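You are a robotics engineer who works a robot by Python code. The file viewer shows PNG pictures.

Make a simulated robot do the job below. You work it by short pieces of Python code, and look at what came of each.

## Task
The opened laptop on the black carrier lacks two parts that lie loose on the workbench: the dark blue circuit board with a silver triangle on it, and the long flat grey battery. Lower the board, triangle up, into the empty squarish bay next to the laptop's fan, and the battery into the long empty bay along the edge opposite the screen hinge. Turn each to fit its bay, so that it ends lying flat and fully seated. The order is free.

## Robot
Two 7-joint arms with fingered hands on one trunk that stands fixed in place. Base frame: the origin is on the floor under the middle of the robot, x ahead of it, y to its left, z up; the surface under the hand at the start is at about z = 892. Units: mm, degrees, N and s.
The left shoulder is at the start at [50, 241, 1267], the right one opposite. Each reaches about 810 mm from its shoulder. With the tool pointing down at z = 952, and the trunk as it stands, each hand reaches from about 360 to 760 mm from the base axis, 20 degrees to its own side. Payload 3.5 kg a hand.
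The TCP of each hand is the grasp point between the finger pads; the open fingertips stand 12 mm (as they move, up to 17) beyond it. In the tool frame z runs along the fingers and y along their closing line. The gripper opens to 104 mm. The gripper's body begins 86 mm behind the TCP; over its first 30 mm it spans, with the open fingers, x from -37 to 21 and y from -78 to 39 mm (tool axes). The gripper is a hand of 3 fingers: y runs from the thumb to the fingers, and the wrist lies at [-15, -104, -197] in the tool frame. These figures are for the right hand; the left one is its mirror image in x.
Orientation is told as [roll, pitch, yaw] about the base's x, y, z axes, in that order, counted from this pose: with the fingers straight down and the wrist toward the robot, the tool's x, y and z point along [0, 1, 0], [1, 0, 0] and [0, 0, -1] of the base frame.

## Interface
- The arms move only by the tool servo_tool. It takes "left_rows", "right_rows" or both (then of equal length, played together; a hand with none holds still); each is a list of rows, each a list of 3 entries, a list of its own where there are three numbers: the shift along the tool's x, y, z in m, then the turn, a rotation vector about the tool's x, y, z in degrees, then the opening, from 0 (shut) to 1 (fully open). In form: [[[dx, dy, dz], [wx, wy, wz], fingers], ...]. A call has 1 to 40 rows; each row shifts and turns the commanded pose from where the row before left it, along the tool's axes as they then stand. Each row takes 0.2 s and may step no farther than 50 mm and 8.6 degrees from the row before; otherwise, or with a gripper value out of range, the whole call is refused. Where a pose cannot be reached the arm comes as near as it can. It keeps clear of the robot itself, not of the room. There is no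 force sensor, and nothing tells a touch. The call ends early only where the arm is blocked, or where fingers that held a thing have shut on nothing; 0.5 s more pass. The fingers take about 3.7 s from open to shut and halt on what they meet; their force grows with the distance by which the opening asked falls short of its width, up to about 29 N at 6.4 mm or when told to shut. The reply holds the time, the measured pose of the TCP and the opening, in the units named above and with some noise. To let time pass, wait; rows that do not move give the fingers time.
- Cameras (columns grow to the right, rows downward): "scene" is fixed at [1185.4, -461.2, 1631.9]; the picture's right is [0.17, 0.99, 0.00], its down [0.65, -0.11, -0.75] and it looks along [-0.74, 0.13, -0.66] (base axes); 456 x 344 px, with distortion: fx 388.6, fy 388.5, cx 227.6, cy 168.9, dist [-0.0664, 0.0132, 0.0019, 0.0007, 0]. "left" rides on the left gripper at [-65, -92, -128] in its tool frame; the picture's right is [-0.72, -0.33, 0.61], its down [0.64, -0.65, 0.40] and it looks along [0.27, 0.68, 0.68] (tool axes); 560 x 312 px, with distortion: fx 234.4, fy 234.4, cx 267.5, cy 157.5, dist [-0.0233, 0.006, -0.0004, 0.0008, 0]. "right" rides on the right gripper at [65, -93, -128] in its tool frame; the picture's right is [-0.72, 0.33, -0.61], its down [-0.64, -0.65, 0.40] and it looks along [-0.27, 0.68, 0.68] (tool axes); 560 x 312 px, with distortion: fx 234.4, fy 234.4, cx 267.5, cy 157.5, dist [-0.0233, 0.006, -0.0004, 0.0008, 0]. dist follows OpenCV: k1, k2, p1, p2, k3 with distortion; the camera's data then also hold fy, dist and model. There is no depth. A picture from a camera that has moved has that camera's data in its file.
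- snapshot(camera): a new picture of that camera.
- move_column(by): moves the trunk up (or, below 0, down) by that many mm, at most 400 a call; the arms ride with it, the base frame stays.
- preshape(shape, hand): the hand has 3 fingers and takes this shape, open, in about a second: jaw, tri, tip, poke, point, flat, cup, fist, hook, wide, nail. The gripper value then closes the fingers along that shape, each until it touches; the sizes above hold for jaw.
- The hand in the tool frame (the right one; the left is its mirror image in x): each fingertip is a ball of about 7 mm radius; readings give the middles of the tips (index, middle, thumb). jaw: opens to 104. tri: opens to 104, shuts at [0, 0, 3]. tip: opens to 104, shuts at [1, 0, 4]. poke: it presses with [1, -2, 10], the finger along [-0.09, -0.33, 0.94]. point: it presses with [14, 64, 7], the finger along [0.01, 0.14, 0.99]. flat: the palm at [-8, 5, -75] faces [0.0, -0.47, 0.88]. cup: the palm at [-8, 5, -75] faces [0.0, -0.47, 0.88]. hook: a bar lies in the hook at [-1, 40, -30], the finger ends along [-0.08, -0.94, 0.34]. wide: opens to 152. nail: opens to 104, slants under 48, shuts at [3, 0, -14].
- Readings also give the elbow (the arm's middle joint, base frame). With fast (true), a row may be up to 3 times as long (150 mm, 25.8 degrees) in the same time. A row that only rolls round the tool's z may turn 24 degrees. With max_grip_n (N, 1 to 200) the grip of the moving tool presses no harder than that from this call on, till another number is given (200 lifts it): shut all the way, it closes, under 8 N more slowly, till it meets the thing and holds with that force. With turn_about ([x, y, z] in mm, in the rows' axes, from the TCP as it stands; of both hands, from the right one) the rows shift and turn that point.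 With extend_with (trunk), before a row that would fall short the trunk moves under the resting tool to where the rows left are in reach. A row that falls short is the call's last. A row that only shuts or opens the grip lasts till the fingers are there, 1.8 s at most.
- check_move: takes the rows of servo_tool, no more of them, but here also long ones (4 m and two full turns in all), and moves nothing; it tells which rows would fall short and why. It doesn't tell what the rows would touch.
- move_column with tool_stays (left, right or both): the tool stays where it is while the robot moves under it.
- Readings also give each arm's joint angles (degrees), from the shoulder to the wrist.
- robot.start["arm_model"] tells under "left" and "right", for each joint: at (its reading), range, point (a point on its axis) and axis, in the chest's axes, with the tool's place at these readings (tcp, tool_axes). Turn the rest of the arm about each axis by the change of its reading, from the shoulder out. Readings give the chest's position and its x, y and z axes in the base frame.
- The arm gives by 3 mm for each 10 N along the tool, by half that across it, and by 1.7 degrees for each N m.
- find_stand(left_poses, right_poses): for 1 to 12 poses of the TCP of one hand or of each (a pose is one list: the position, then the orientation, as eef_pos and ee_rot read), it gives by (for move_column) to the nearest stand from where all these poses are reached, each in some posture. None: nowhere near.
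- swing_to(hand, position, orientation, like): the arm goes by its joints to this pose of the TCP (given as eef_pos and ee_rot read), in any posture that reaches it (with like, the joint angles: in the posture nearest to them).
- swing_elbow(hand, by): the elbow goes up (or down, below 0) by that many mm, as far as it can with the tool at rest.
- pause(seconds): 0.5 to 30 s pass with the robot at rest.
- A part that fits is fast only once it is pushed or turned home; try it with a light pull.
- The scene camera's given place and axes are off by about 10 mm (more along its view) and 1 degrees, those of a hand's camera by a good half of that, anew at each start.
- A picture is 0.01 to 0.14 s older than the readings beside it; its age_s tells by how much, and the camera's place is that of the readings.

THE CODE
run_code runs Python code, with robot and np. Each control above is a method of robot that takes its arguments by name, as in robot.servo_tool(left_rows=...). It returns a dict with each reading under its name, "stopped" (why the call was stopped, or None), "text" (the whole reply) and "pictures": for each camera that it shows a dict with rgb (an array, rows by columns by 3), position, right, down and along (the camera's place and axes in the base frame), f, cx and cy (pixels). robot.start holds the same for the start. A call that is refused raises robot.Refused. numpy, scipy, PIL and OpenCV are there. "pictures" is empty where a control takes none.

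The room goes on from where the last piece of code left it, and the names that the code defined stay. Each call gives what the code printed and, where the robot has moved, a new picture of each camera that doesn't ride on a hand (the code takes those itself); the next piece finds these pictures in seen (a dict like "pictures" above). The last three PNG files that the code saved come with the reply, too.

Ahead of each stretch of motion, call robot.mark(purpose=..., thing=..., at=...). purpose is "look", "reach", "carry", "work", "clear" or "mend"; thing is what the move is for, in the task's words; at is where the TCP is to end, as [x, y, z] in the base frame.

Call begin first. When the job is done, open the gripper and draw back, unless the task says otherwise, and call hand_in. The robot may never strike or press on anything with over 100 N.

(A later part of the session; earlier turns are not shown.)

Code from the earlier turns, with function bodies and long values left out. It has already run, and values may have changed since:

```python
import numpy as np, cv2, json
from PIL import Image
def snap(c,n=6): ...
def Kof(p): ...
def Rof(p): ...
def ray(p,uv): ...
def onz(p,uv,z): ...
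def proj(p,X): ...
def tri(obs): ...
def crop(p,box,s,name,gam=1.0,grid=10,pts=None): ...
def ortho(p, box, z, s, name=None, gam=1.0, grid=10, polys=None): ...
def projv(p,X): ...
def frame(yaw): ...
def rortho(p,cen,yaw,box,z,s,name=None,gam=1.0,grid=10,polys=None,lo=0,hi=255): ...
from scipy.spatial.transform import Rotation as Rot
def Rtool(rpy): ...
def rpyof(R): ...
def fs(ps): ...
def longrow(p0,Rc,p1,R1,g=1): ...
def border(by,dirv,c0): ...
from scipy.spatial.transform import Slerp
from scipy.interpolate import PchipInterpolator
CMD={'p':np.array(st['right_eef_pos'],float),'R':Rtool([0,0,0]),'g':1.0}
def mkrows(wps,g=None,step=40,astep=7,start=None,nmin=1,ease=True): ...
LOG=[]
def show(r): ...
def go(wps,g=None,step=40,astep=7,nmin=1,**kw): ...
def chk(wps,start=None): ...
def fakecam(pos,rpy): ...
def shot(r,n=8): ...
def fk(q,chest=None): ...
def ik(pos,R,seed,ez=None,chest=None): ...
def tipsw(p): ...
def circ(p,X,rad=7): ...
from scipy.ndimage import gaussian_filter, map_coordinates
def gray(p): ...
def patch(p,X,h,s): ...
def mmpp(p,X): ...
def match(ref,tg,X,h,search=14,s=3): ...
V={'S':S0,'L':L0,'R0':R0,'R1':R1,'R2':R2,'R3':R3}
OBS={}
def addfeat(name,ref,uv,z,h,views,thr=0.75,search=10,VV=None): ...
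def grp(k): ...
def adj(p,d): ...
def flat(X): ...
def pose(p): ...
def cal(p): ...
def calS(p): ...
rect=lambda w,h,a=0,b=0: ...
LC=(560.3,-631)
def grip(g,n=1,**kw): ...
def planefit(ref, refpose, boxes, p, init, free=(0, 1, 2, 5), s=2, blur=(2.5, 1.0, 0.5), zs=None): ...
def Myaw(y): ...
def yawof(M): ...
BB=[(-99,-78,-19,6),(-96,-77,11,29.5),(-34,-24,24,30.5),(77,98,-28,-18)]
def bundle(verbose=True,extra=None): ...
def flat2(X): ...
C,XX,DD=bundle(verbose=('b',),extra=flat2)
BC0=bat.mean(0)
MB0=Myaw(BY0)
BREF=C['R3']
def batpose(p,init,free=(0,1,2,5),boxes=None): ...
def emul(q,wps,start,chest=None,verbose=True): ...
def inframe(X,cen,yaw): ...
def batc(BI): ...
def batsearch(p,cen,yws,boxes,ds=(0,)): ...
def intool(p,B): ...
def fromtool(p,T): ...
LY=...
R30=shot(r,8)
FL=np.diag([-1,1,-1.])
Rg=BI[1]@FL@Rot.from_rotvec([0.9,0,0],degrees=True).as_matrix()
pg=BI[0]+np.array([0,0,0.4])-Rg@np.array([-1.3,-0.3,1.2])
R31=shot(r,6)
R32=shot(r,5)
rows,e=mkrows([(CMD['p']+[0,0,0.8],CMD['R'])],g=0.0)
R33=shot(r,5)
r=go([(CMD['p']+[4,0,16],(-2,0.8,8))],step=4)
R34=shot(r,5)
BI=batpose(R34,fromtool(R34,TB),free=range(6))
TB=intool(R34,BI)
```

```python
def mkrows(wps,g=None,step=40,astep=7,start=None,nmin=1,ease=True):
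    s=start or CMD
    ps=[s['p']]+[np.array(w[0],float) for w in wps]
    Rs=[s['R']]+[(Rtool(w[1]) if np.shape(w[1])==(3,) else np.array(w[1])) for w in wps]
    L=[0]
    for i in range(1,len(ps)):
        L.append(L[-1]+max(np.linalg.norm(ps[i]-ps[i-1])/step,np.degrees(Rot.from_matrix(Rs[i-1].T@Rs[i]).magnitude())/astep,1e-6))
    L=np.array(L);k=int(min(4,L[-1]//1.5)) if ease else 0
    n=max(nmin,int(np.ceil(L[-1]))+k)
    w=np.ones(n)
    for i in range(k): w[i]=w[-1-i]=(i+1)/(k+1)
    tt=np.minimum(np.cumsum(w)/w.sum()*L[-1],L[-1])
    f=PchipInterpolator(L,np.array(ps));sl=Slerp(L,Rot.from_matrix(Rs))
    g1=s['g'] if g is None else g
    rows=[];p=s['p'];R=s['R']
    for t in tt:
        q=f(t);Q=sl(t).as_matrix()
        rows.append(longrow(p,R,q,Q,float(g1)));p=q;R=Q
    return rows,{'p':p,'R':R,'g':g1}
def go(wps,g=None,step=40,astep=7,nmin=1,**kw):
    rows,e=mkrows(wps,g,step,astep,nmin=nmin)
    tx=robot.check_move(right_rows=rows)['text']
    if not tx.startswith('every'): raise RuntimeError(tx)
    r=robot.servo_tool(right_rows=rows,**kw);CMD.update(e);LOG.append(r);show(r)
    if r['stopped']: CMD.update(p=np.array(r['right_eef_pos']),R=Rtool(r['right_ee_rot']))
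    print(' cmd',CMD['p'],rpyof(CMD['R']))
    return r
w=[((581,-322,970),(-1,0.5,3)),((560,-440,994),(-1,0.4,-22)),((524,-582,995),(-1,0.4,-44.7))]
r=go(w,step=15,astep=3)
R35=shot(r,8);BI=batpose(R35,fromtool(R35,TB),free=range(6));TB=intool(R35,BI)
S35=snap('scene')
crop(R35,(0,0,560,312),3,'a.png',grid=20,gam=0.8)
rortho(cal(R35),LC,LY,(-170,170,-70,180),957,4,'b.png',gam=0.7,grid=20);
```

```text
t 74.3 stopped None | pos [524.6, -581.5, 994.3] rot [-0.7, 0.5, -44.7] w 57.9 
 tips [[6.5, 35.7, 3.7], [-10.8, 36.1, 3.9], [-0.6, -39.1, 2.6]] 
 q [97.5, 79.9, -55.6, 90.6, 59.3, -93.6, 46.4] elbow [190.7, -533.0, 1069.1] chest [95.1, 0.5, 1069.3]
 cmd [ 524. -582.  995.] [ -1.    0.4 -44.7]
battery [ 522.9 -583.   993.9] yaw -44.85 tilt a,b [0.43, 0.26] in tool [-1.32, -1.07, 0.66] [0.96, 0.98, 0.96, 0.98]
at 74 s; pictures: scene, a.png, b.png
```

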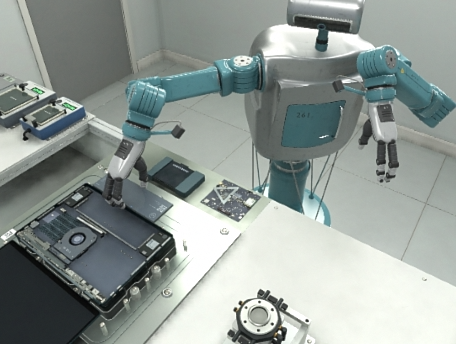

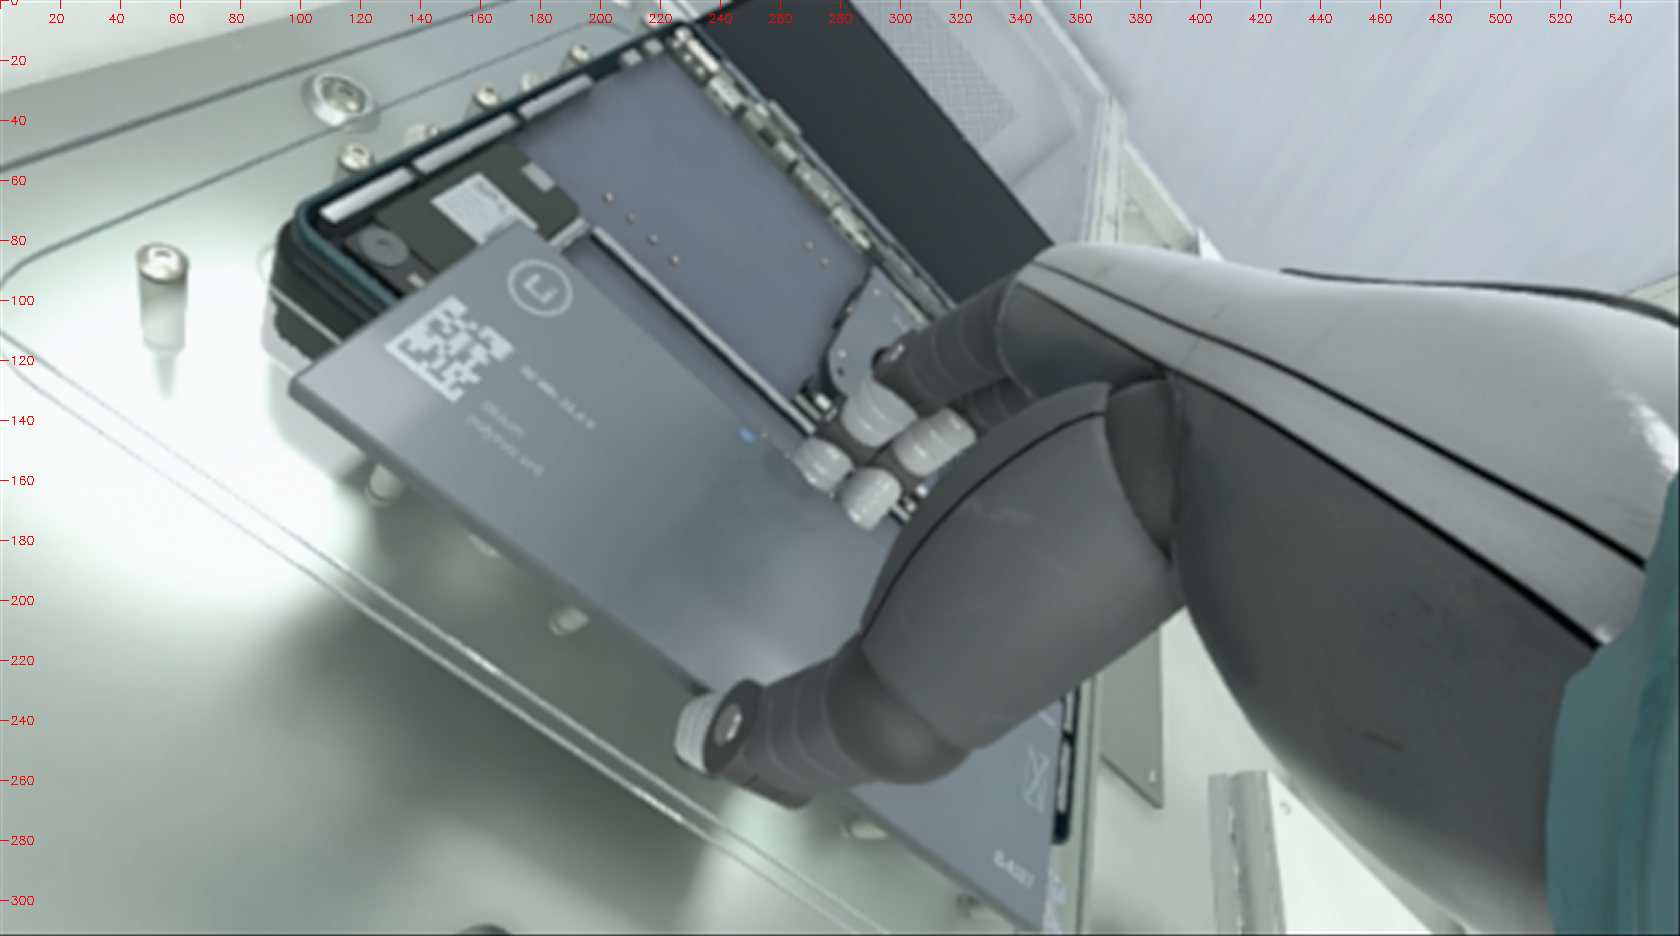

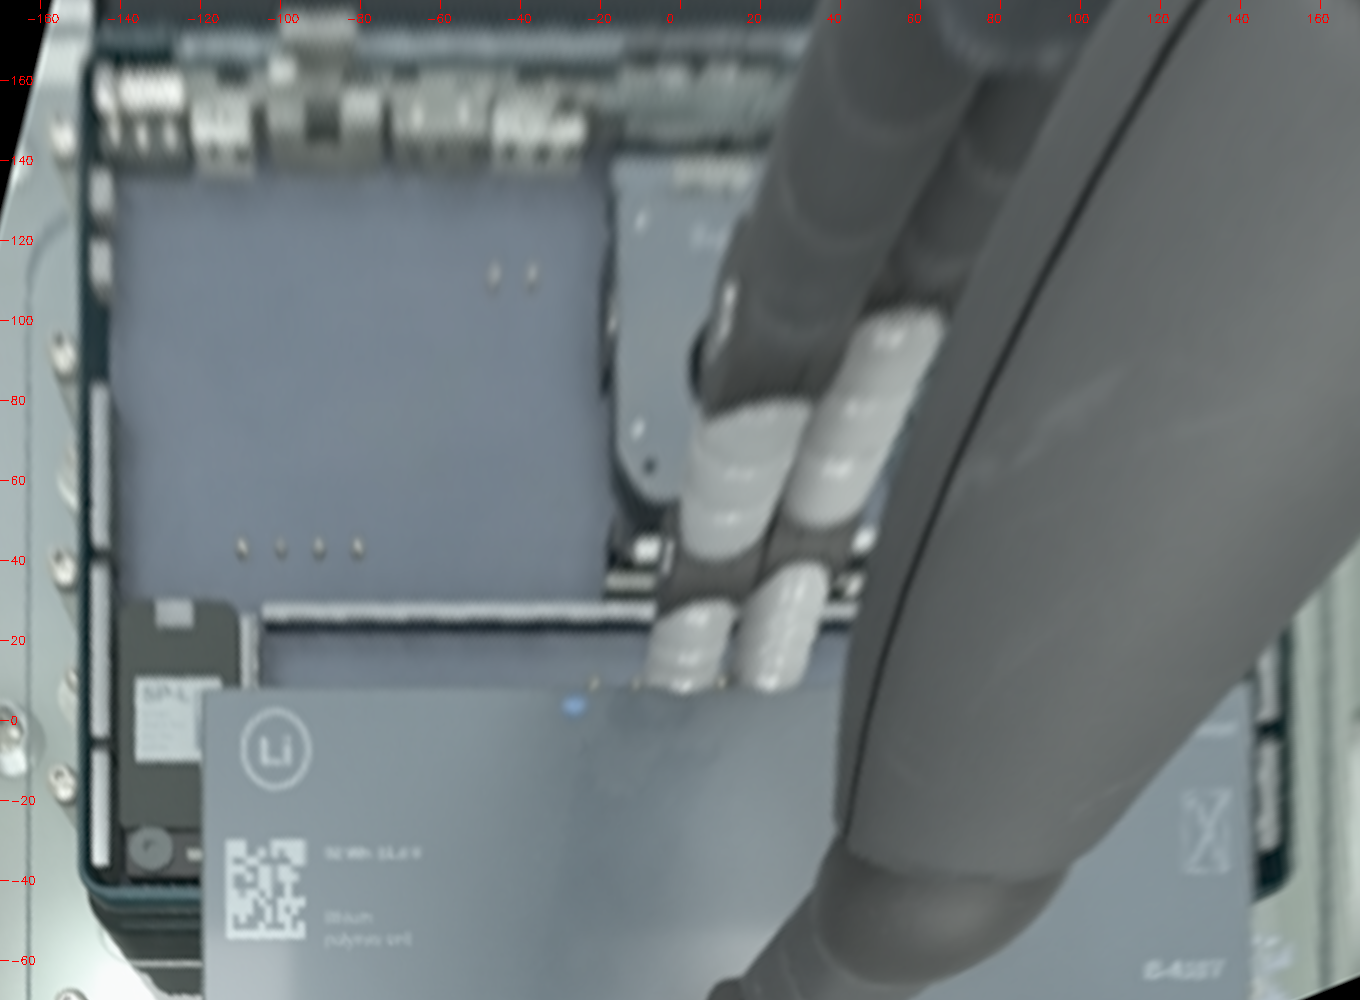

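```python
eaL,ebL=frame(LY)
def Lp(a,b,z): return np.array([LC[0],LC[1],z])+a*eaL+b*ebL
def toolfor(T,pos,M): R=M@T[1].T;return pos-R@T[0],R
pg,Rg=toolfor(TB,Lp(-2,-7,985),Myaw(LY));print(pg,rpyof(Rg))
r=go([(pg,Rg)],step=10)
R36=shot(r,10);BI=batpose(R36,fromtool(R36,TB),free=range(6));TB=intool(R36,BI);print(inframe(BI[0],LC,LY))
S36=snap('scene')
crop(R36,(0,0,560,312),3,'a.png',grid=20,gam=0.8)
rortho(cal(R36),LC,LY,(-170,170,-70,180),957,4,'b.png',gam=0.7,grid=20);
```

```text
[ 558.5 -624.5  985.6] [ -0.4   0.7 -44.7]
t 76.4 stopped None | pos [557.0, -625.5, 985.7] rot [-0.2, 0.6, -44.7] w 57.9 
 tips [[6.5, 35.7, 3.7], [-10.8, 36.1, 3.9], [-0.6, -39.1, 2.6]] 
 q [101.8, 74.1, -60.4, 73.8, 57.6, -86.7, 37.5] elbow [222.6, -521.1, 1071.4] chest [95.3, 0.4, 1069.0]
 cmd [ 558.5 -624.5  985.6] [ -0.4   0.7 -44.7]
battery [ 550.4 -625.6  987.9] yaw -39.29 tilt a,b [-8.05, -9.16] in tool [-4.78, -6.0, -3.33] [0.66, 0.8, 0.44, 0.9]
[[  3.1 -10.8]]
at 76 s; pictures: scene, a.png, b.png
```

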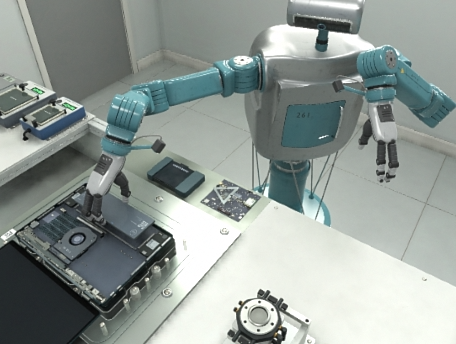

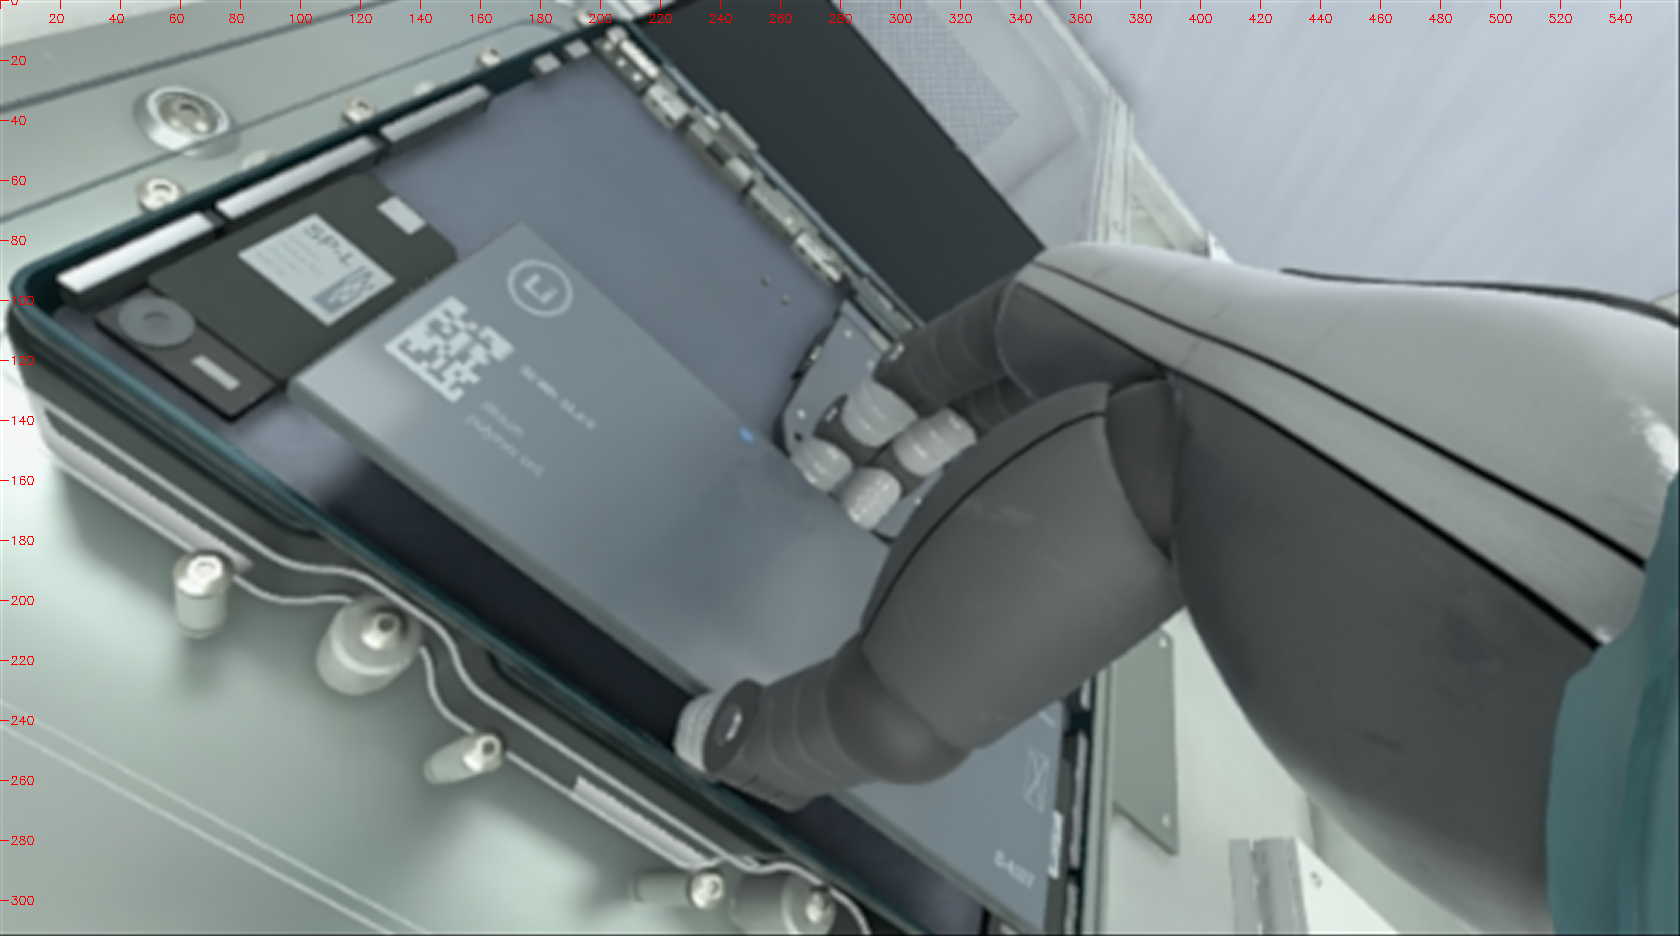

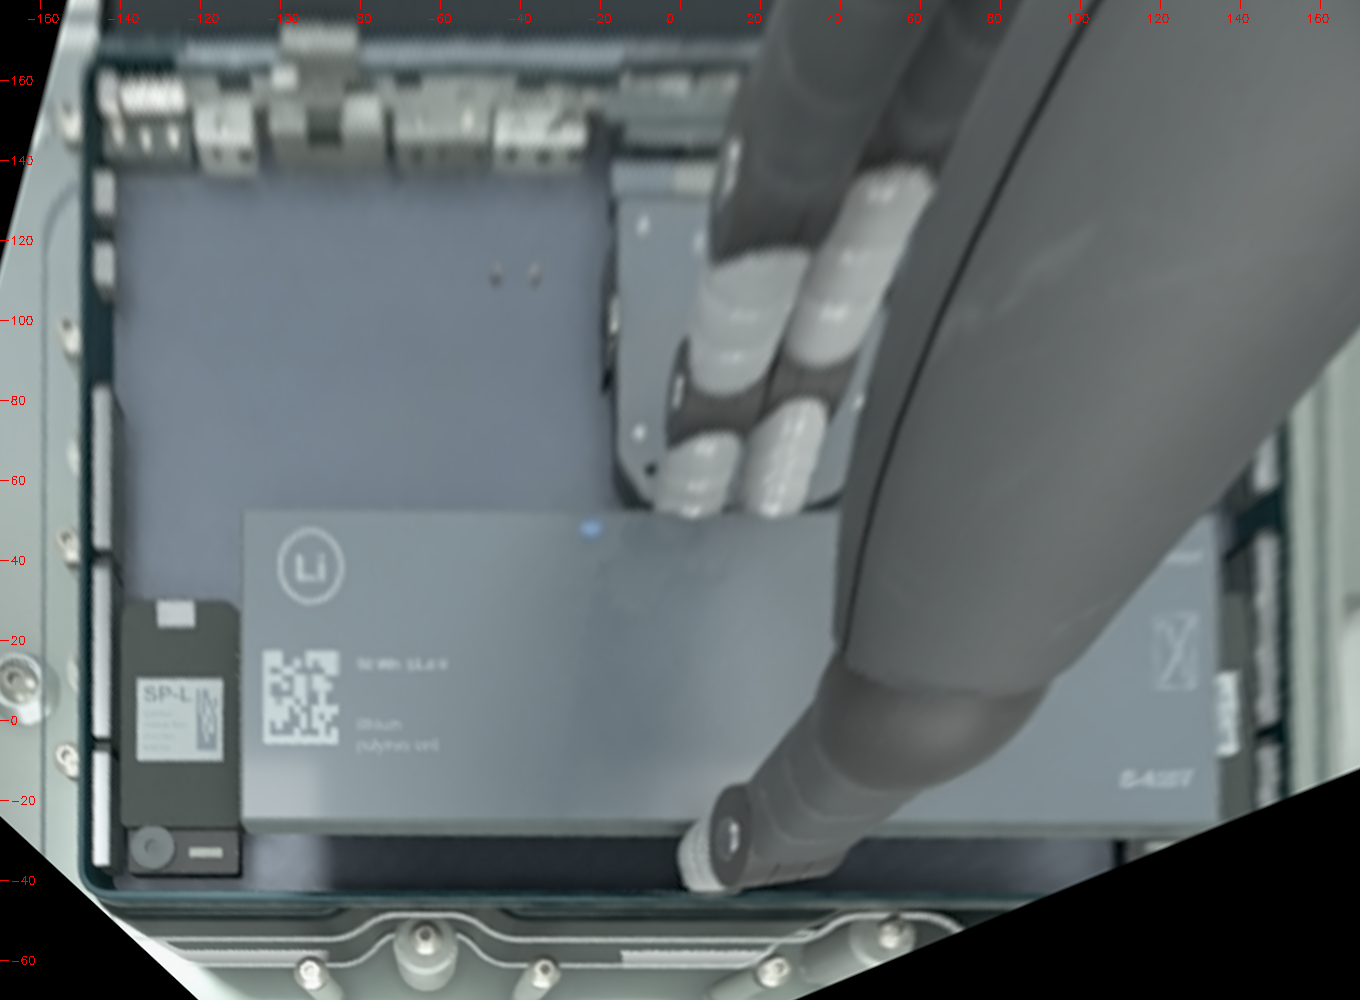

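```python
def gray(p):
    if 'hp' not in p:
        g=np.asarray(p['rgb'],np.float32).mean(2);p['hp']=g
    return p['hp']
def batpose(p,init,free=range(6),boxes=None,blur=(0.9,0.5)):
    t,M,sc=planefit(BREF,(BC0,MB0),boxes or BB,cal(p),init,free,blur=blur);tt,R=pose(p)
    print('battery',t,'yaw',round(yawof(M),2),'tilt a,b',np.degrees(M[2,:2]).round(2).tolist(),'in tool',(R.T@(t-tt)).round(2).tolist(),sc);return t,M
TB0=(np.array([-1.32,-1.07,0.66]),Rot.from_rotvec([-0.6,0.5,0.2],degrees=True).as_matrix()@FL)
TB=intool(R35,batpose(R35,fromtool(R35,TB0)));TB=intool(R36,batpose(R36,fromtool(R36,TB)))
V.update(R30=R30,R35=R35,R36=R36)
VV=dict(C);VV.update({k:cal(V[k]) for k in ('R30','R35','R36')})
def addL(name,ref,a,b,z,h,views,zo=957,thr=0.7):
    uv=tuple(proj(VV[ref],Lp(a,b,zo))[0]);OBS.pop(name,None);addfeat(name,ref,uv,z,h,views,thr=thr,search=5,VV=VV)
for n in ('spkL','spkR'): OBS.pop(n,None)
addL('l_lab','R36',-125,0,957.6,13,['R35','R30','R0','S']);OBS['l_lab'].pop('R35',None)
addL('l_sp','R36',-129.5,7,957.6,5,['R35'])
addL('l_disc','R36',-132,-31.5,956,7,['R35','R30','R0','S'])
addL('l_tab','R36',-126.2,26.7,957.5,6,['R35','R30'])
addL('l_f1','R36',-10.3,72,957.5,4,['R35','R2','S'])
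addL('l_f2','R36',-9.2,124,957.5,4,['R35','R2','S'])
addL('l_f3','R36',-7.3,62.6,957.5,3,['R35','S'])
addL('l_d1','R36',-46,111.5,952,3.5,['R35'])
addL('l_d2','R36',-36.3,111.5,952,3.5,['R35'])
addL('l_d3','R35',-109.5,43,952,3.5,['R30','S'],thr=0.55)
addL('l_d4','R35',-80.7,43,952,3.5,['S'],thr=0.55)
addL('l_labR','S',130.8,-0.8,957.6,13,['R0'],zo=955)
addL('l_fan','S',22.5,84,957,18,['R2','R1'],zo=955)
def flat3(X):
    return np.r_[flat2(X),(X['l_lab'][2]-X['l_labR'][2])/0.1]
C,XX,DD=bundle(verbose=('b','l_','dot'),extra=flat3)
for n in XX:
    if n.startswith('l_'): print(n,inframe(XX[n],LC,LY)[0],round(XX[n][2],1))
```

```text
battery [ 522.9 -583.   993.9] yaw -44.85 tilt a,b [0.43, 0.26] in tool [-1.32, -1.07, 0.66] [0.96, 0.98, 0.96, 0.98]
battery [ 556.3 -626.5  983.9] yaw -44.89 tilt a,b [-0.21, -0.18] in tool [-1.32, -1.09, 0.62] [0.98, 0.98, 0.96, 0.99]
l_lab [('R35', 0.9), ('R30', 0.96), ('R0', 0.98), ('S', 0.97)]
l_sp [('R35', 0.99)]
l_disc [('R35', 0.97), ('R30', 0.9), ('R0', 0.94), ('S', 0.84)]
l_tab [('R35', 0.99), ('R30', 0.92)]
l_f1 [('R35', 0.97), ('R2', 0.81), ('S', 0.85)]
l_f2 [('R35', 0.97), ('R2', 0.81), ('S', 0.85)]
l_f3 [('R35', 0.97), ('S', 0.88)]
l_d1 [('R35', 0.68)]
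l_d2 [('R35', 0.89)]
l_d3 [('R30', 0.83), ('S', 0.8)]
l_d4 [('S', 0.0)]
l_labR [('R0', 0.97)]
l_fan [('R2', 0.83), ('R1', 0.84)]
S [0.91, 10.28, -5.01, -0.17, 0.45, -0.14] [3.07, 3.14, 1.58, 0.2, 0.19, 0.1]
L [1.47, 0.63, -2.88, 0.13, -0.39, -0.07] [2.62, 2.94, 2.44, 0.29, 0.35, 0.21]
R [1.0, 5.97, 1.96, 0.22, -0.16, -0.48] [0.4, 0.41, 0.69, 0.1, 0.09, 0.08]
S [0.2, 0.22, -0.06, 0.02, -0.02, 0.0]
L [0.03, 0.01, -0.03, 0.0, -0.0, -0.0]
R0 [-0.2, 0.92, -0.74, -0.0, -0.01, 0.02]
R1 [-0.51, 0.6, -0.25, -0.01, 0.03, 0.03]
R2 [-0.1, -0.11, -0.08, 0.01, -0.03, -0.01]
R3 [0.14, 0.45, -0.19, 0.02, -0.01, -0.03]
R30 [-0.3, 0.73, -0.65, 0.01, 0.03, -0.01]
R35 [-0.38, 0.21, -0.5, 0.01, -0.0, -0.02]
R36 [-0.3, 0.02, -0.85, -0.03, 0.01, 0.02]
bat0 [ 601.7 -281.3  898. ] [0.6 0.6 0.5] {'S': 0.2, 'R0': 0.5, 'L': 0.3, 'R2': 0.4, 'R3': 0.4}
brd0 [ 398.9 -343.5  893.1] [0.6 0.5 0.7] {'S': 0.4, 'R0': 0.2, 'R1': 0.2}
bat1 [650.2 -85.3 898. ] [0.8 0.7 0.5] {'S': 0.1, 'R0': 0.4, 'L': 0.7, 'R2': 0.2, 'R3': 0.4}
brd1 [ 485.6 -257.2  893.1] [0.7 0.5 0.7] {'S': 0.2, 'R0': 0.2, 'R1': 0.2}
bat2 [ 712.6 -100.8  898. ] [0.9 0.7 0.5] {'S': 0.4, 'R0': 0.1, 'L': 0.2, 'R2': 0.1, 'R3': 0.1}
brd2 [ 563.3 -334.7  893.1] [0.7 0.6 0.7] {'S': 0.1, 'R0': 0.3, 'R1': 0.3}
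bat3 [ 662.7 -296.5  898. ] [0.7 0.6 0.5] {'S': 0.6, 'R0': 0.5, 'L': 0.2, 'R2': 0.1}
brd3 [ 476.2 -420.8  893.1] [0.6 0.6 0.7] {'S': 0.2, 'R0': 0.2, 'R1': 0.1}
dot [ 518.  -775.9  951.9] [0.9 1.  1. ] {'S': 0.0, 'R0': 0.0}
l_lab [ 648.8 -541.3  957.1] [0.6 0.6 0.7] {'R36': 0.1, 'R30': 0.2, 'R0': 0.2, 'S': 0.3}
l_sp [ 656.6 -543.1  957.6] [1.1 0.7 1.3] {'R36': 0.1, 'R35': 0.1}
l_disc [ 631.7 -514.   956.4] [0.6 0.6 0.7] {'R36': 0.1, 'R35': 0.0, 'R30': 0.1, 'R0': 0.2, 'S': 0.3}
l_tab [ 669.  -559.6  956.9] [0.7 0.7 0.8] {'R36': 0.1, 'R35': 0.2, 'R30': 0.3}
l_f1 [ 618.2 -673.   958.1] [0.6 0.8 0.8] {'R36': 0.1, 'R35': 0.1, 'R2': 0.2, 'S': 0.2}
l_f2 [ 654.4 -710.4  958.1] [0.7 0.9 0.8] {'R36': 0.2, 'R35': 0.1, 'R2': 0.2, 'S': 0.2}
l_f3 [ 609.6 -668.6  957.9] [0.6 0.8 0.8] {'R36': 0.2, 'R35': 0.2, 'S': 0.1}
l_d2 [ 670.4 -690.2  951. ] [3.1 3.9 3.4] {'R36': 0.1, 'R35': 0.1}
l_d3 [ 675.2 -588.4  950.2] [0.7 0.8 0.8] {'R35': 0.5, 'R30': 0.5, 'S': 0.5}
l_labR [ 469.6 -722.6  957.1] [0.8 0.9 0.7] {'S': 0.1, 'R0': 0.1}
l_fan [ 605.1 -706.3  957. ] [0.7 0.9 0.8] {'S': 0.1, 'R2': 0.1, 'R1': 0.2}
l_lab [-126.    -0.6] 957.1
l_sp [-130.3    6.1] 957.6
l_disc [-133.3  -32. ] 956.4
l_tab [-127.3   26.6] 956.9
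l_f1 [-11.2  70.7] 958.1
l_f2 [-10.2 122.7] 958.1
l_f3 [-8.2 61.5] 957.9
l_d2 [-35.8 119.8] 951.0
l_d3 [-111.3   51.4] 950.2
l_labR [128.9   0.4] 957.1
l_fan [21.7 84.8] 957.0
at 76 s; pictures: none, as the robot has not moved
```

```python
def batpose(p,init,free=range(6),boxes=None,blur=(0.9,0.5),cam=None):
    t,M,sc=planefit(BREF,(BC0,MB0),boxes or BB,cam or cal(p),init,free,blur=blur);tt,R=pose(p)
    print('battery',t,'yaw',round(yawof(M),2),'tilt a,b',np.degrees(M[2,:2]).round(2).tolist(),'in tool',(R.T@(t-tt)).round(2).tolist(),sc);return t,M
bat=np.array([XX[f'bat{i}'] for i in range(4)]);BC0=bat.mean(0);d=bat[1]+bat[2]-bat[0]-bat[3];BY0=-np.degrees(np.arctan2(d[0],d[1]));MB0=Myaw(BY0);BREF=C['R3']
def strip(keys,box,z,s,gam=0.7,hor=True):
    o=[rortho(C[k],LC,LY,box,z,s,gam=gam,grid=5) for k in keys]
    return np.hstack(o) if hor else np.vstack(o)
Image.fromarray(strip(['R35','R36','R0','S'],(-120,-90,-55,40),956,11)).save('a.png')
Image.fromarray(strip(['R36','R2','R1','S'],(85,120,-55,40),956,10)).save('b.png')
rortho(BREF,BC0,BY0,(-105,105,-37,37),BC0[2],8,'c.png',polys=[rect(202,64)]);
def prof(c,axis,rng,span,z):
    t=np.arange(rng[0],rng[1],0.1);s=np.linspace(*span,40);T,S=np.meshgrid(t,s)
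    A,B=(T,S) if axis=='a' else (S,T)
    u,v=projv(c,np.array([LC[0],LC[1],z])+A.reshape(-1,1)*eaL+B.reshape(-1,1)*ebL)
    return t,map_coordinates(gray(c),[v,u],order=3).reshape(T.shape).mean(0)
def edges(c,axis,rng,span,z,thr=6):
    t,g=prof(c,axis,rng,span,z);d=np.gradient(gaussian_filter(g.astype(float),1.5),0.1);a=np.abs(d)
    return [(round(float(t[i]),1),int(d[i])) for i in range(1,len(t)-1) if a[i]>a[i-1] and a[i]>=a[i+1] and a[i]>thr]
for k in C: print(k,inframe(C[k]['position'],LC,LY)[0],round(C[k]['position'][2]-956))
for k,sp in [('R35',(-100,-80)),('R35',(-45,-25)),('S',(-100,-80)),('S',(-45,-25)),('S',(80,95)),('R0',(-100,-70)),('R2',(-60,-25))]: print('far',k,sp,edges(C[k],'b',(15,36),sp,956))
for k,sp in [('R36',(-106,-92)),('R36',(-60,-20)),('R36',(70,88)),('S',(-100,-80)),('S',(-45,-25)),('S',(50,75)),('R0',(-100,-70)),('R2',(-60,-25)),('R1',(-10,60))]: print('near',k,sp,edges(C[k],'b',(-52,-33),sp,956,4))
for k,sp in [('R35',(11,21)),('S',(-20,20)),('R0',(-20,20)),('R36',(-37,-30))]: print('left',k,sp,edges(C[k],'a',(-115,-98),sp,956))
for k,sp in [('S',(-10,25)),('S',(-32,-20)),('R36',(-36,-31)),('R1',(-10,20))]: print('right',k,sp,edges(C[k],'a',(92,118),sp,956,4))
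```

```text
S [-568.6  331.1] 671
L [-323.2 -445.7] 425
R0 [  41.2 -419.2] 410
R1 [-100.1 -374.8] 200
R2 [-197.7 -367.3] 208
R3 [-383.7 -361.3] 120
R30 [-211.1 -307.8] 159
R35 [ -70.4 -154.5] 163
R36 [-61.8 -99.3] 155
far R35 (-100, -80) [(22.3, -19), (26.0, 49), (29.8, -27)]
far R35 (-45, -25) [(22.4, -22), (25.9, 49), (29.8, -29)]
far S (-100, -80) [(27.1, 35), (30.6, -49), (33.8, 11)]
far S (-45, -25) [(27.1, 30), (30.7, -42), (34.1, 7)]
far S (80, 95) [(27.0, 17), (30.5, -22), (33.8, 8)]
far R0 (-100, -70) [(25.3, 12), (30.9, -6)]
far R2 (-60, -25) [(17.0, -9), (23.3, 15), (29.5, -6)]
near R36 (-106, -92) [(-50.6, -26), (-49.1, 31), (-48.3, -12), (-47.3, 20), (-46.3, -14), (-45.2, 23), (-42.9, 37)]
near R36 (-60, -20) [(-50.8, -10), (-49.6, 12), (-48.4, -22), (-47.3, 18), (-46.4, -7), (-45.6, 14), (-44.5, -33), (-42.9, -8)]
near R36 (70, 88) [(-47.5, 36), (-45.4, -21)]
near S (-100, -80) [(-47.7, -45), (-39.5, 21)]
near S (-45, -25) [(-47.6, -37), (-39.6, 20)]
near S (50, 75) [(-47.7, -34), (-39.8, 19)]
near R0 (-100, -70) [(-42.6, 12)]
near R2 (-60, -25) [(-41.5, 11)]
near R1 (-10, 60) [(-40.9, 11)]
left R35 (11, 21) [(-112.1, -12), (-110.6, 78), (-108.6, -29), (-106.4, -50), (-104.9, 9)]
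left S (-20, 20) [(-114.2, -22), (-109.9, 37), (-106.0, -23)]
left R0 (-20, 20) [(-114.7, -8), (-110.9, 13), (-106.7, -11)]
left R36 (-37, -30) [(-111.8, -54), (-110.6, 44), (-107.9, 17)]
right S (-10, 25) [(97.2, -7), (102.4, 20), (107.8, -25), (117.5, 17)]
right S (-32, -20) [(108.8, -12), (114.5, 8)]
right R36 (-36, -31) [(109.0, -24), (112.6, 18), (114.8, -5), (115.3, -4), (117.3, 8)]
right R1 (-10, 20) [(97.3, -7), (103.1, 33), (107.8, -33), (113.8, 14), (117.6, 21)]
at 76 s; pictures: a.png, b.png, c.png
```

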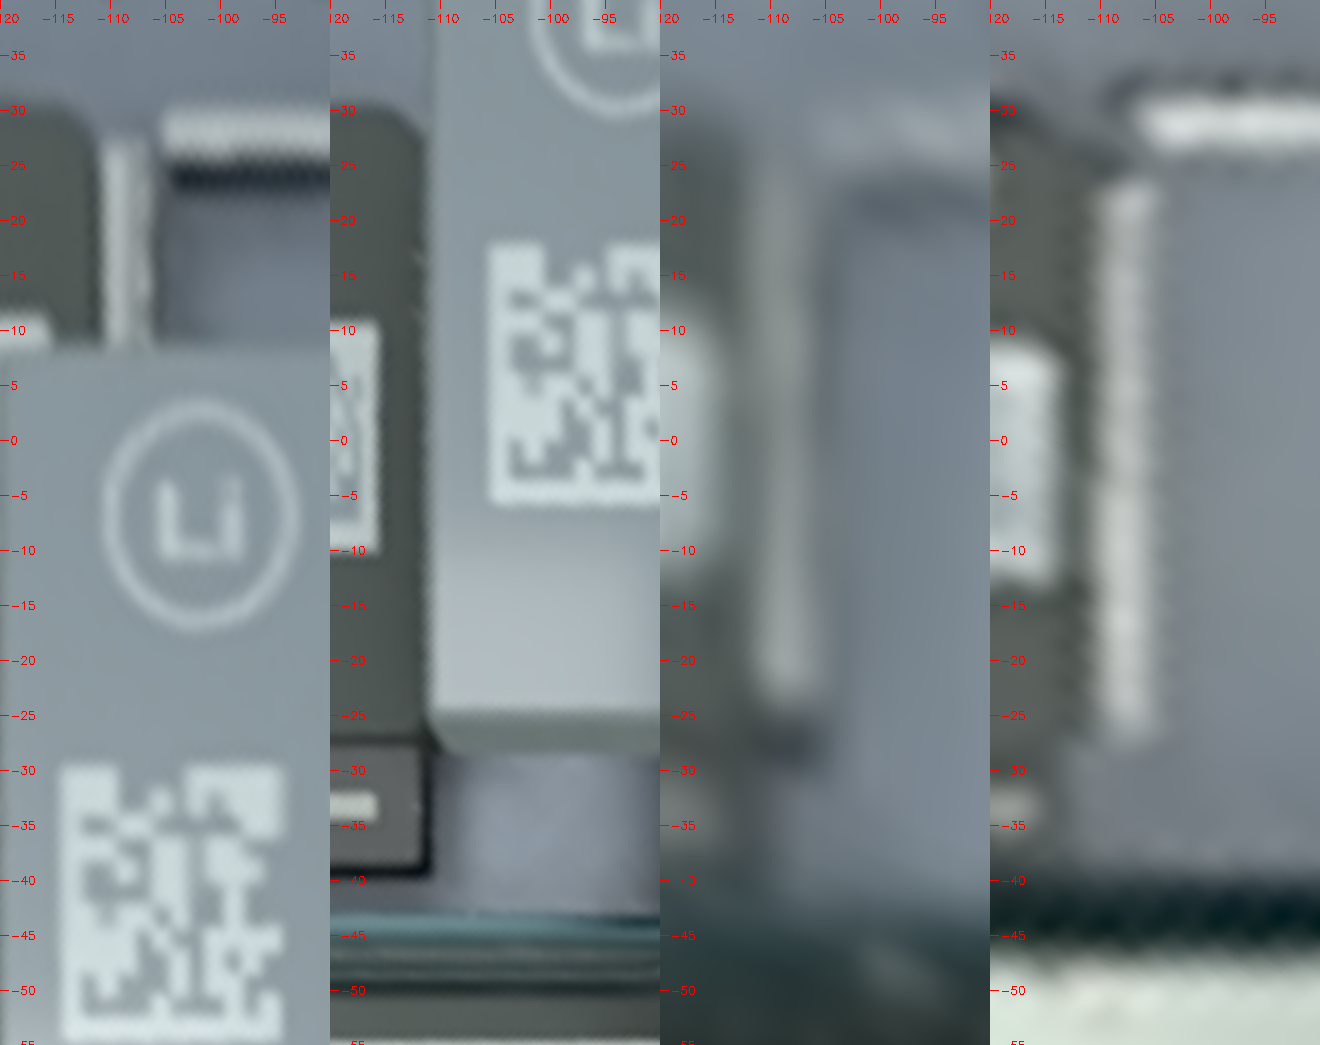

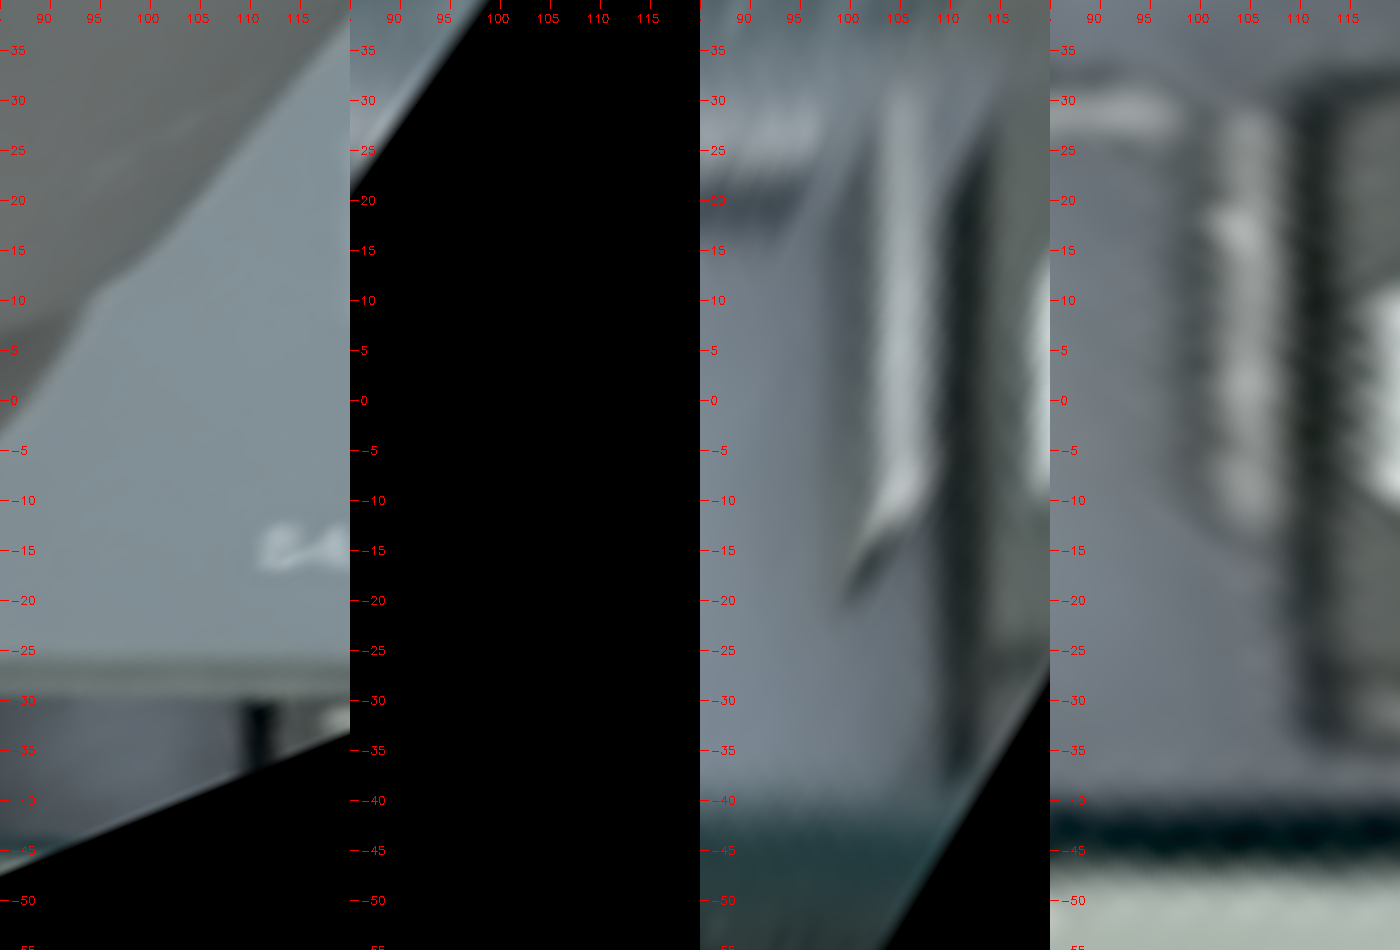

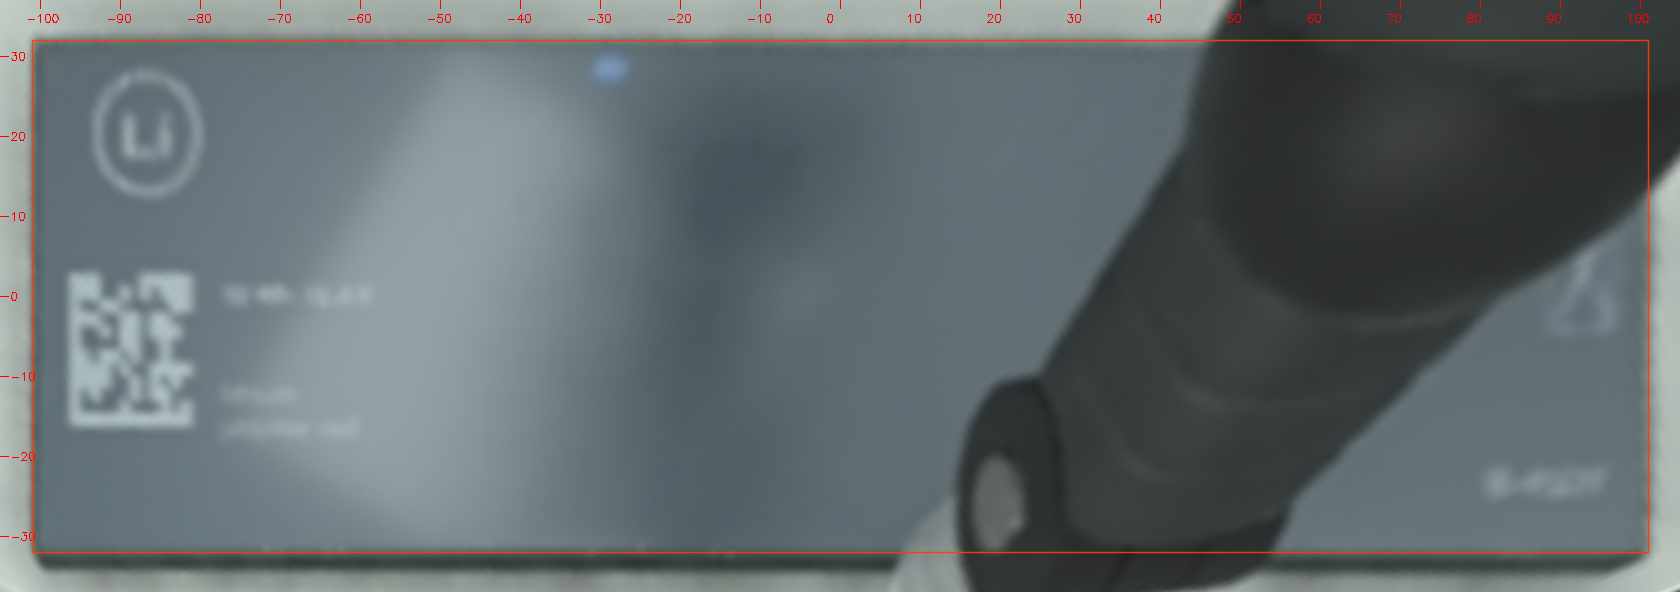

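```python
LB=[(-139,-113,-13,13),(-139,-127,-38,-26),(-133,-121,21,30),(-14.5,-5,58,75),(-14,-6,118,128)];LZ=[0,-0.7,0,0.9,0.9]
LREF=C['R36'];LPOSE=(Lp(0,0,957.1),Myaw(LY))
def locate(p,boxes=None,zs=None,ref=None):
    # shift the camera so that the laptop falls on its known place
    c=cal(p);c['position']=c['position']+0.5*(p['tcp']-pose(p)[0])
    t,M,sc=planefit(ref or LREF,LPOSE,boxes or LB,c,LPOSE,(0,1,2),blur=(1.5,0.6),zs=zs or LZ)
    c['position']=c['position']-(t-LPOSE[0]);print('camera shift',(LPOSE[0]-t).round(2).tolist(),sc);return c
def moveobj(now,tgt,**kw):
    D=tgt[1]@now[1].T
    return go([(tgt[0]+D@(CMD['p']-now[0]),D@CMD['R'])],**kw)
def Mt(yaw,tb=0,ta=0): return Myaw(yaw)@Rot.from_rotvec([tb,-ta,0],degrees=True).as_matrix()
BI=batpose(R36,fromtool(R36,TB),cam=C['R36']);print(inframe(BI[0],LC,LY))
robot.mark(purpose='carry',thing='the long flat grey battery',at=[float(x) for x in Lp(-3,-19,963)])
r=moveobj(BI,(Lp(-1.6,-20,963),Mt(LY,-0.8)),step=5)
R37=shot(r,8);c37=locate(R37);BI=batpose(R37,fromtool(R37,TB),cam=c37);print(inframe(BI[0],LC,LY))
crop(R37,(0,0,400,312),4,'a.png',grid=20,gam=0.8)
```

```text
battery [ 556.2 -625.5  984.3] yaw -44.92 tilt a,b [-0.18, -0.14] in tool [-0.68, -1.92, 0.17] [0.98, 0.98, 0.96, 0.99]
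[[-1.  -6.8]]
t 78.2 stopped None | pos [548.9, -615.7, 966.5] rot [-0.4, 1.0, -44.7] w 57.9 
 tips [[6.5, 35.7, 3.7], [-10.8, 36.1, 3.9], [1.1, -38.7, 3.2]] 
 q [98.3, 77.1, -60.9, 79.3, 58.9, -85.2, 41.4] elbow [202.7, -528.5, 1066.6] chest [95.1, 0.7, 1069.1]
 cmd [ 549.5 -614.7  964.3] [ -0.6   1.3 -44.6]
camera shift [0.08, -0.05, -0.07] [1.0, 0.99, 1.0, 0.89, 0.98]
battery [ 548.2 -615.6  965.7] yaw -45.1 tilt a,b [0.31, -0.8] in tool [-1.43, -1.3, -0.3] [0.99, 0.98, 0.96, 0.99]
[[ -2.3 -19.5]]
at 78 s; pictures: scene, a.png
```

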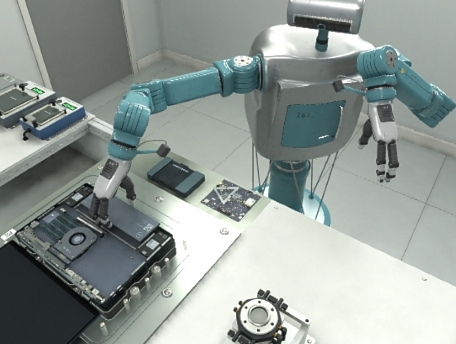

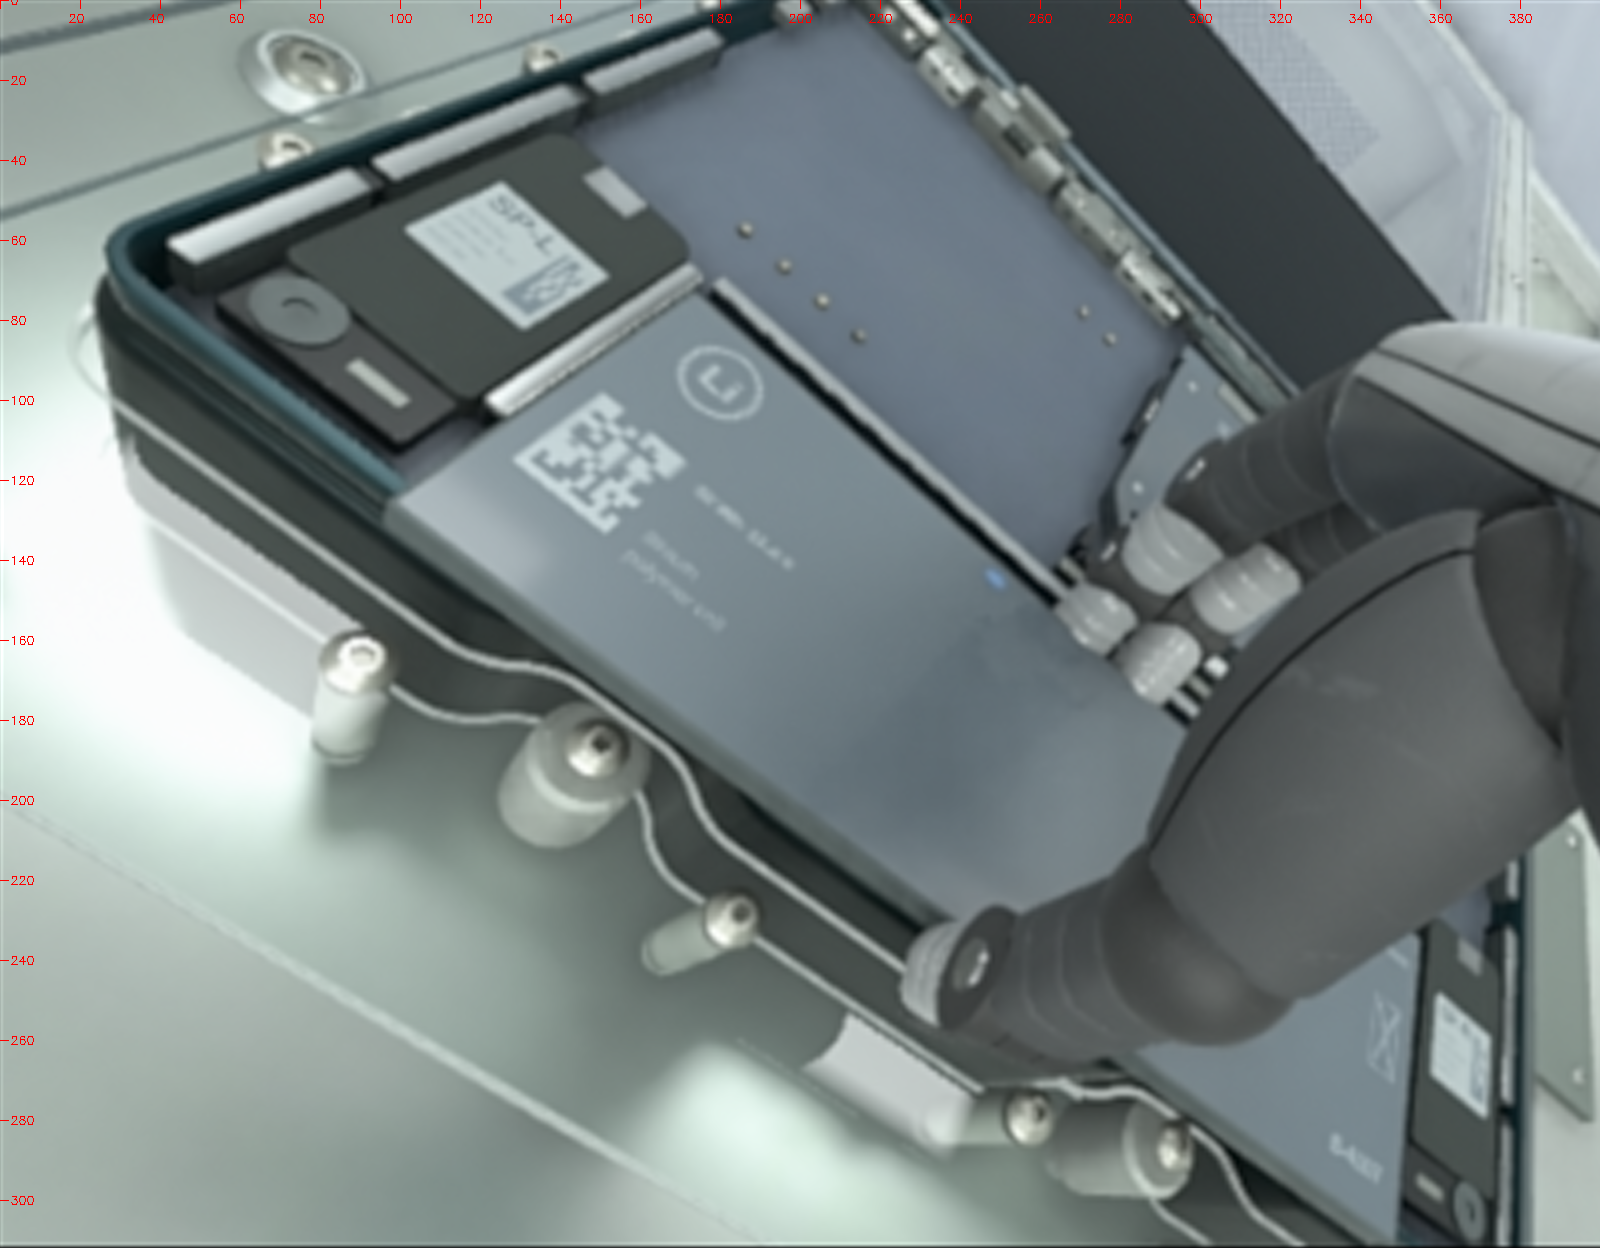

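```python
for p in (R35,R36,R37):
    T=intool(p,batpose(p,fromtool(p,TB)));print(Rot.from_matrix(T[1]@FL).as_rotvec(degrees=True).round(2).tolist())
for r_ in LOG[-3:]: print(fk(r_['right_joint angles'],(np.array(r_['chest position']),r_['chest axes']))[0],r_['right_eef_pos'])
rortho(c37,LC,LY,(-160,160,-70,170),955,5,'b.png',gam=0.7,grid=20);
d=np.abs(gaussian_filter(gray(R37),0.5)-gaussian_filter(gray(R36),0.5))
print('dots',[inframe(tri([(c37,a),(C['R35'],b)])[0],LC,LY).round(1).tolist()+[round(tri([(c37,a),(C['R35'],b)])[0][2],1)] for a,b in [((186.3,57.2),(202.5,65.3)),((214.7,83.7),(224.5,86.2))]])
print(edges(c37,'b',(-52,-33),(-135,-110),956,4),edges(C['R36'],'b',(-52,-33),(-135,-110),956,4),edges(C['R35'],'b',(-52,-33),(-138,-124),956,4),inframe(c37['position'],LC,LY),c37['position'][2]-956,sep='\n')
```

```text
battery [ 522.9 -582.8  994. ] yaw -44.9 tilt a,b [0.43, 0.27] in tool [-1.2, -1.28, 0.58] [0.96, 0.98, 0.96, 0.98]
[-0.68, 0.38, 0.29]
battery [ 556.3 -626.3  983.9] yaw -44.96 tilt a,b [-0.18, -0.14] in tool [-1.18, -1.27, 0.57] [0.98, 0.98, 0.96, 0.99]
[-0.69, 0.28, 0.33]
battery [ 548.7 -615.5  965.2] yaw -45.1 tilt a,b [0.31, -0.8] in tool [-0.97, -1.02, 0.19] [0.99, 0.98, 0.96, 0.99]
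[-0.22, -0.03, 0.49]
[ 523.9 -581.1  995.9] [524.6, -581.5, 994.3]
[ 557.5 -624.2  985.3] [557.0, -625.5, 985.7]
[ 549.1 -615.2  966.9] [548.9, -615.7, 966.5]
dots [[[-111.9, 50.6], np.float64(950.5)], [[-82.0, 54.9], np.float64(946.8)]]
[(-51.8, -11), (-50.5, 26), (-49.6, -15), (-48.5, -10), (-47.6, 36), (-46.6, -16), (-45.0, 34), (-42.7, -57), (-40.9, -19), (-38.8, 41), (-37.2, 7), (-34.6, 29)]
[(-50.6, -31), (-49.0, 28), (-48.2, -15), (-47.2, 30), (-46.2, -15), (-44.6, 35), (-43.2, -34), (-40.0, -45), (-38.5, 43), (-34.4, 30)]
[(-51.8, 10), (-50.6, -7), (-49.7, -11), (-48.2, 18), (-46.6, -9), (-44.4, 30), (-41.4, -40), (-38.9, 26), (-36.6, 12)]
[[ -63.4 -111.7]]
136.1354917286485
at 78 s; pictures: b.png
```

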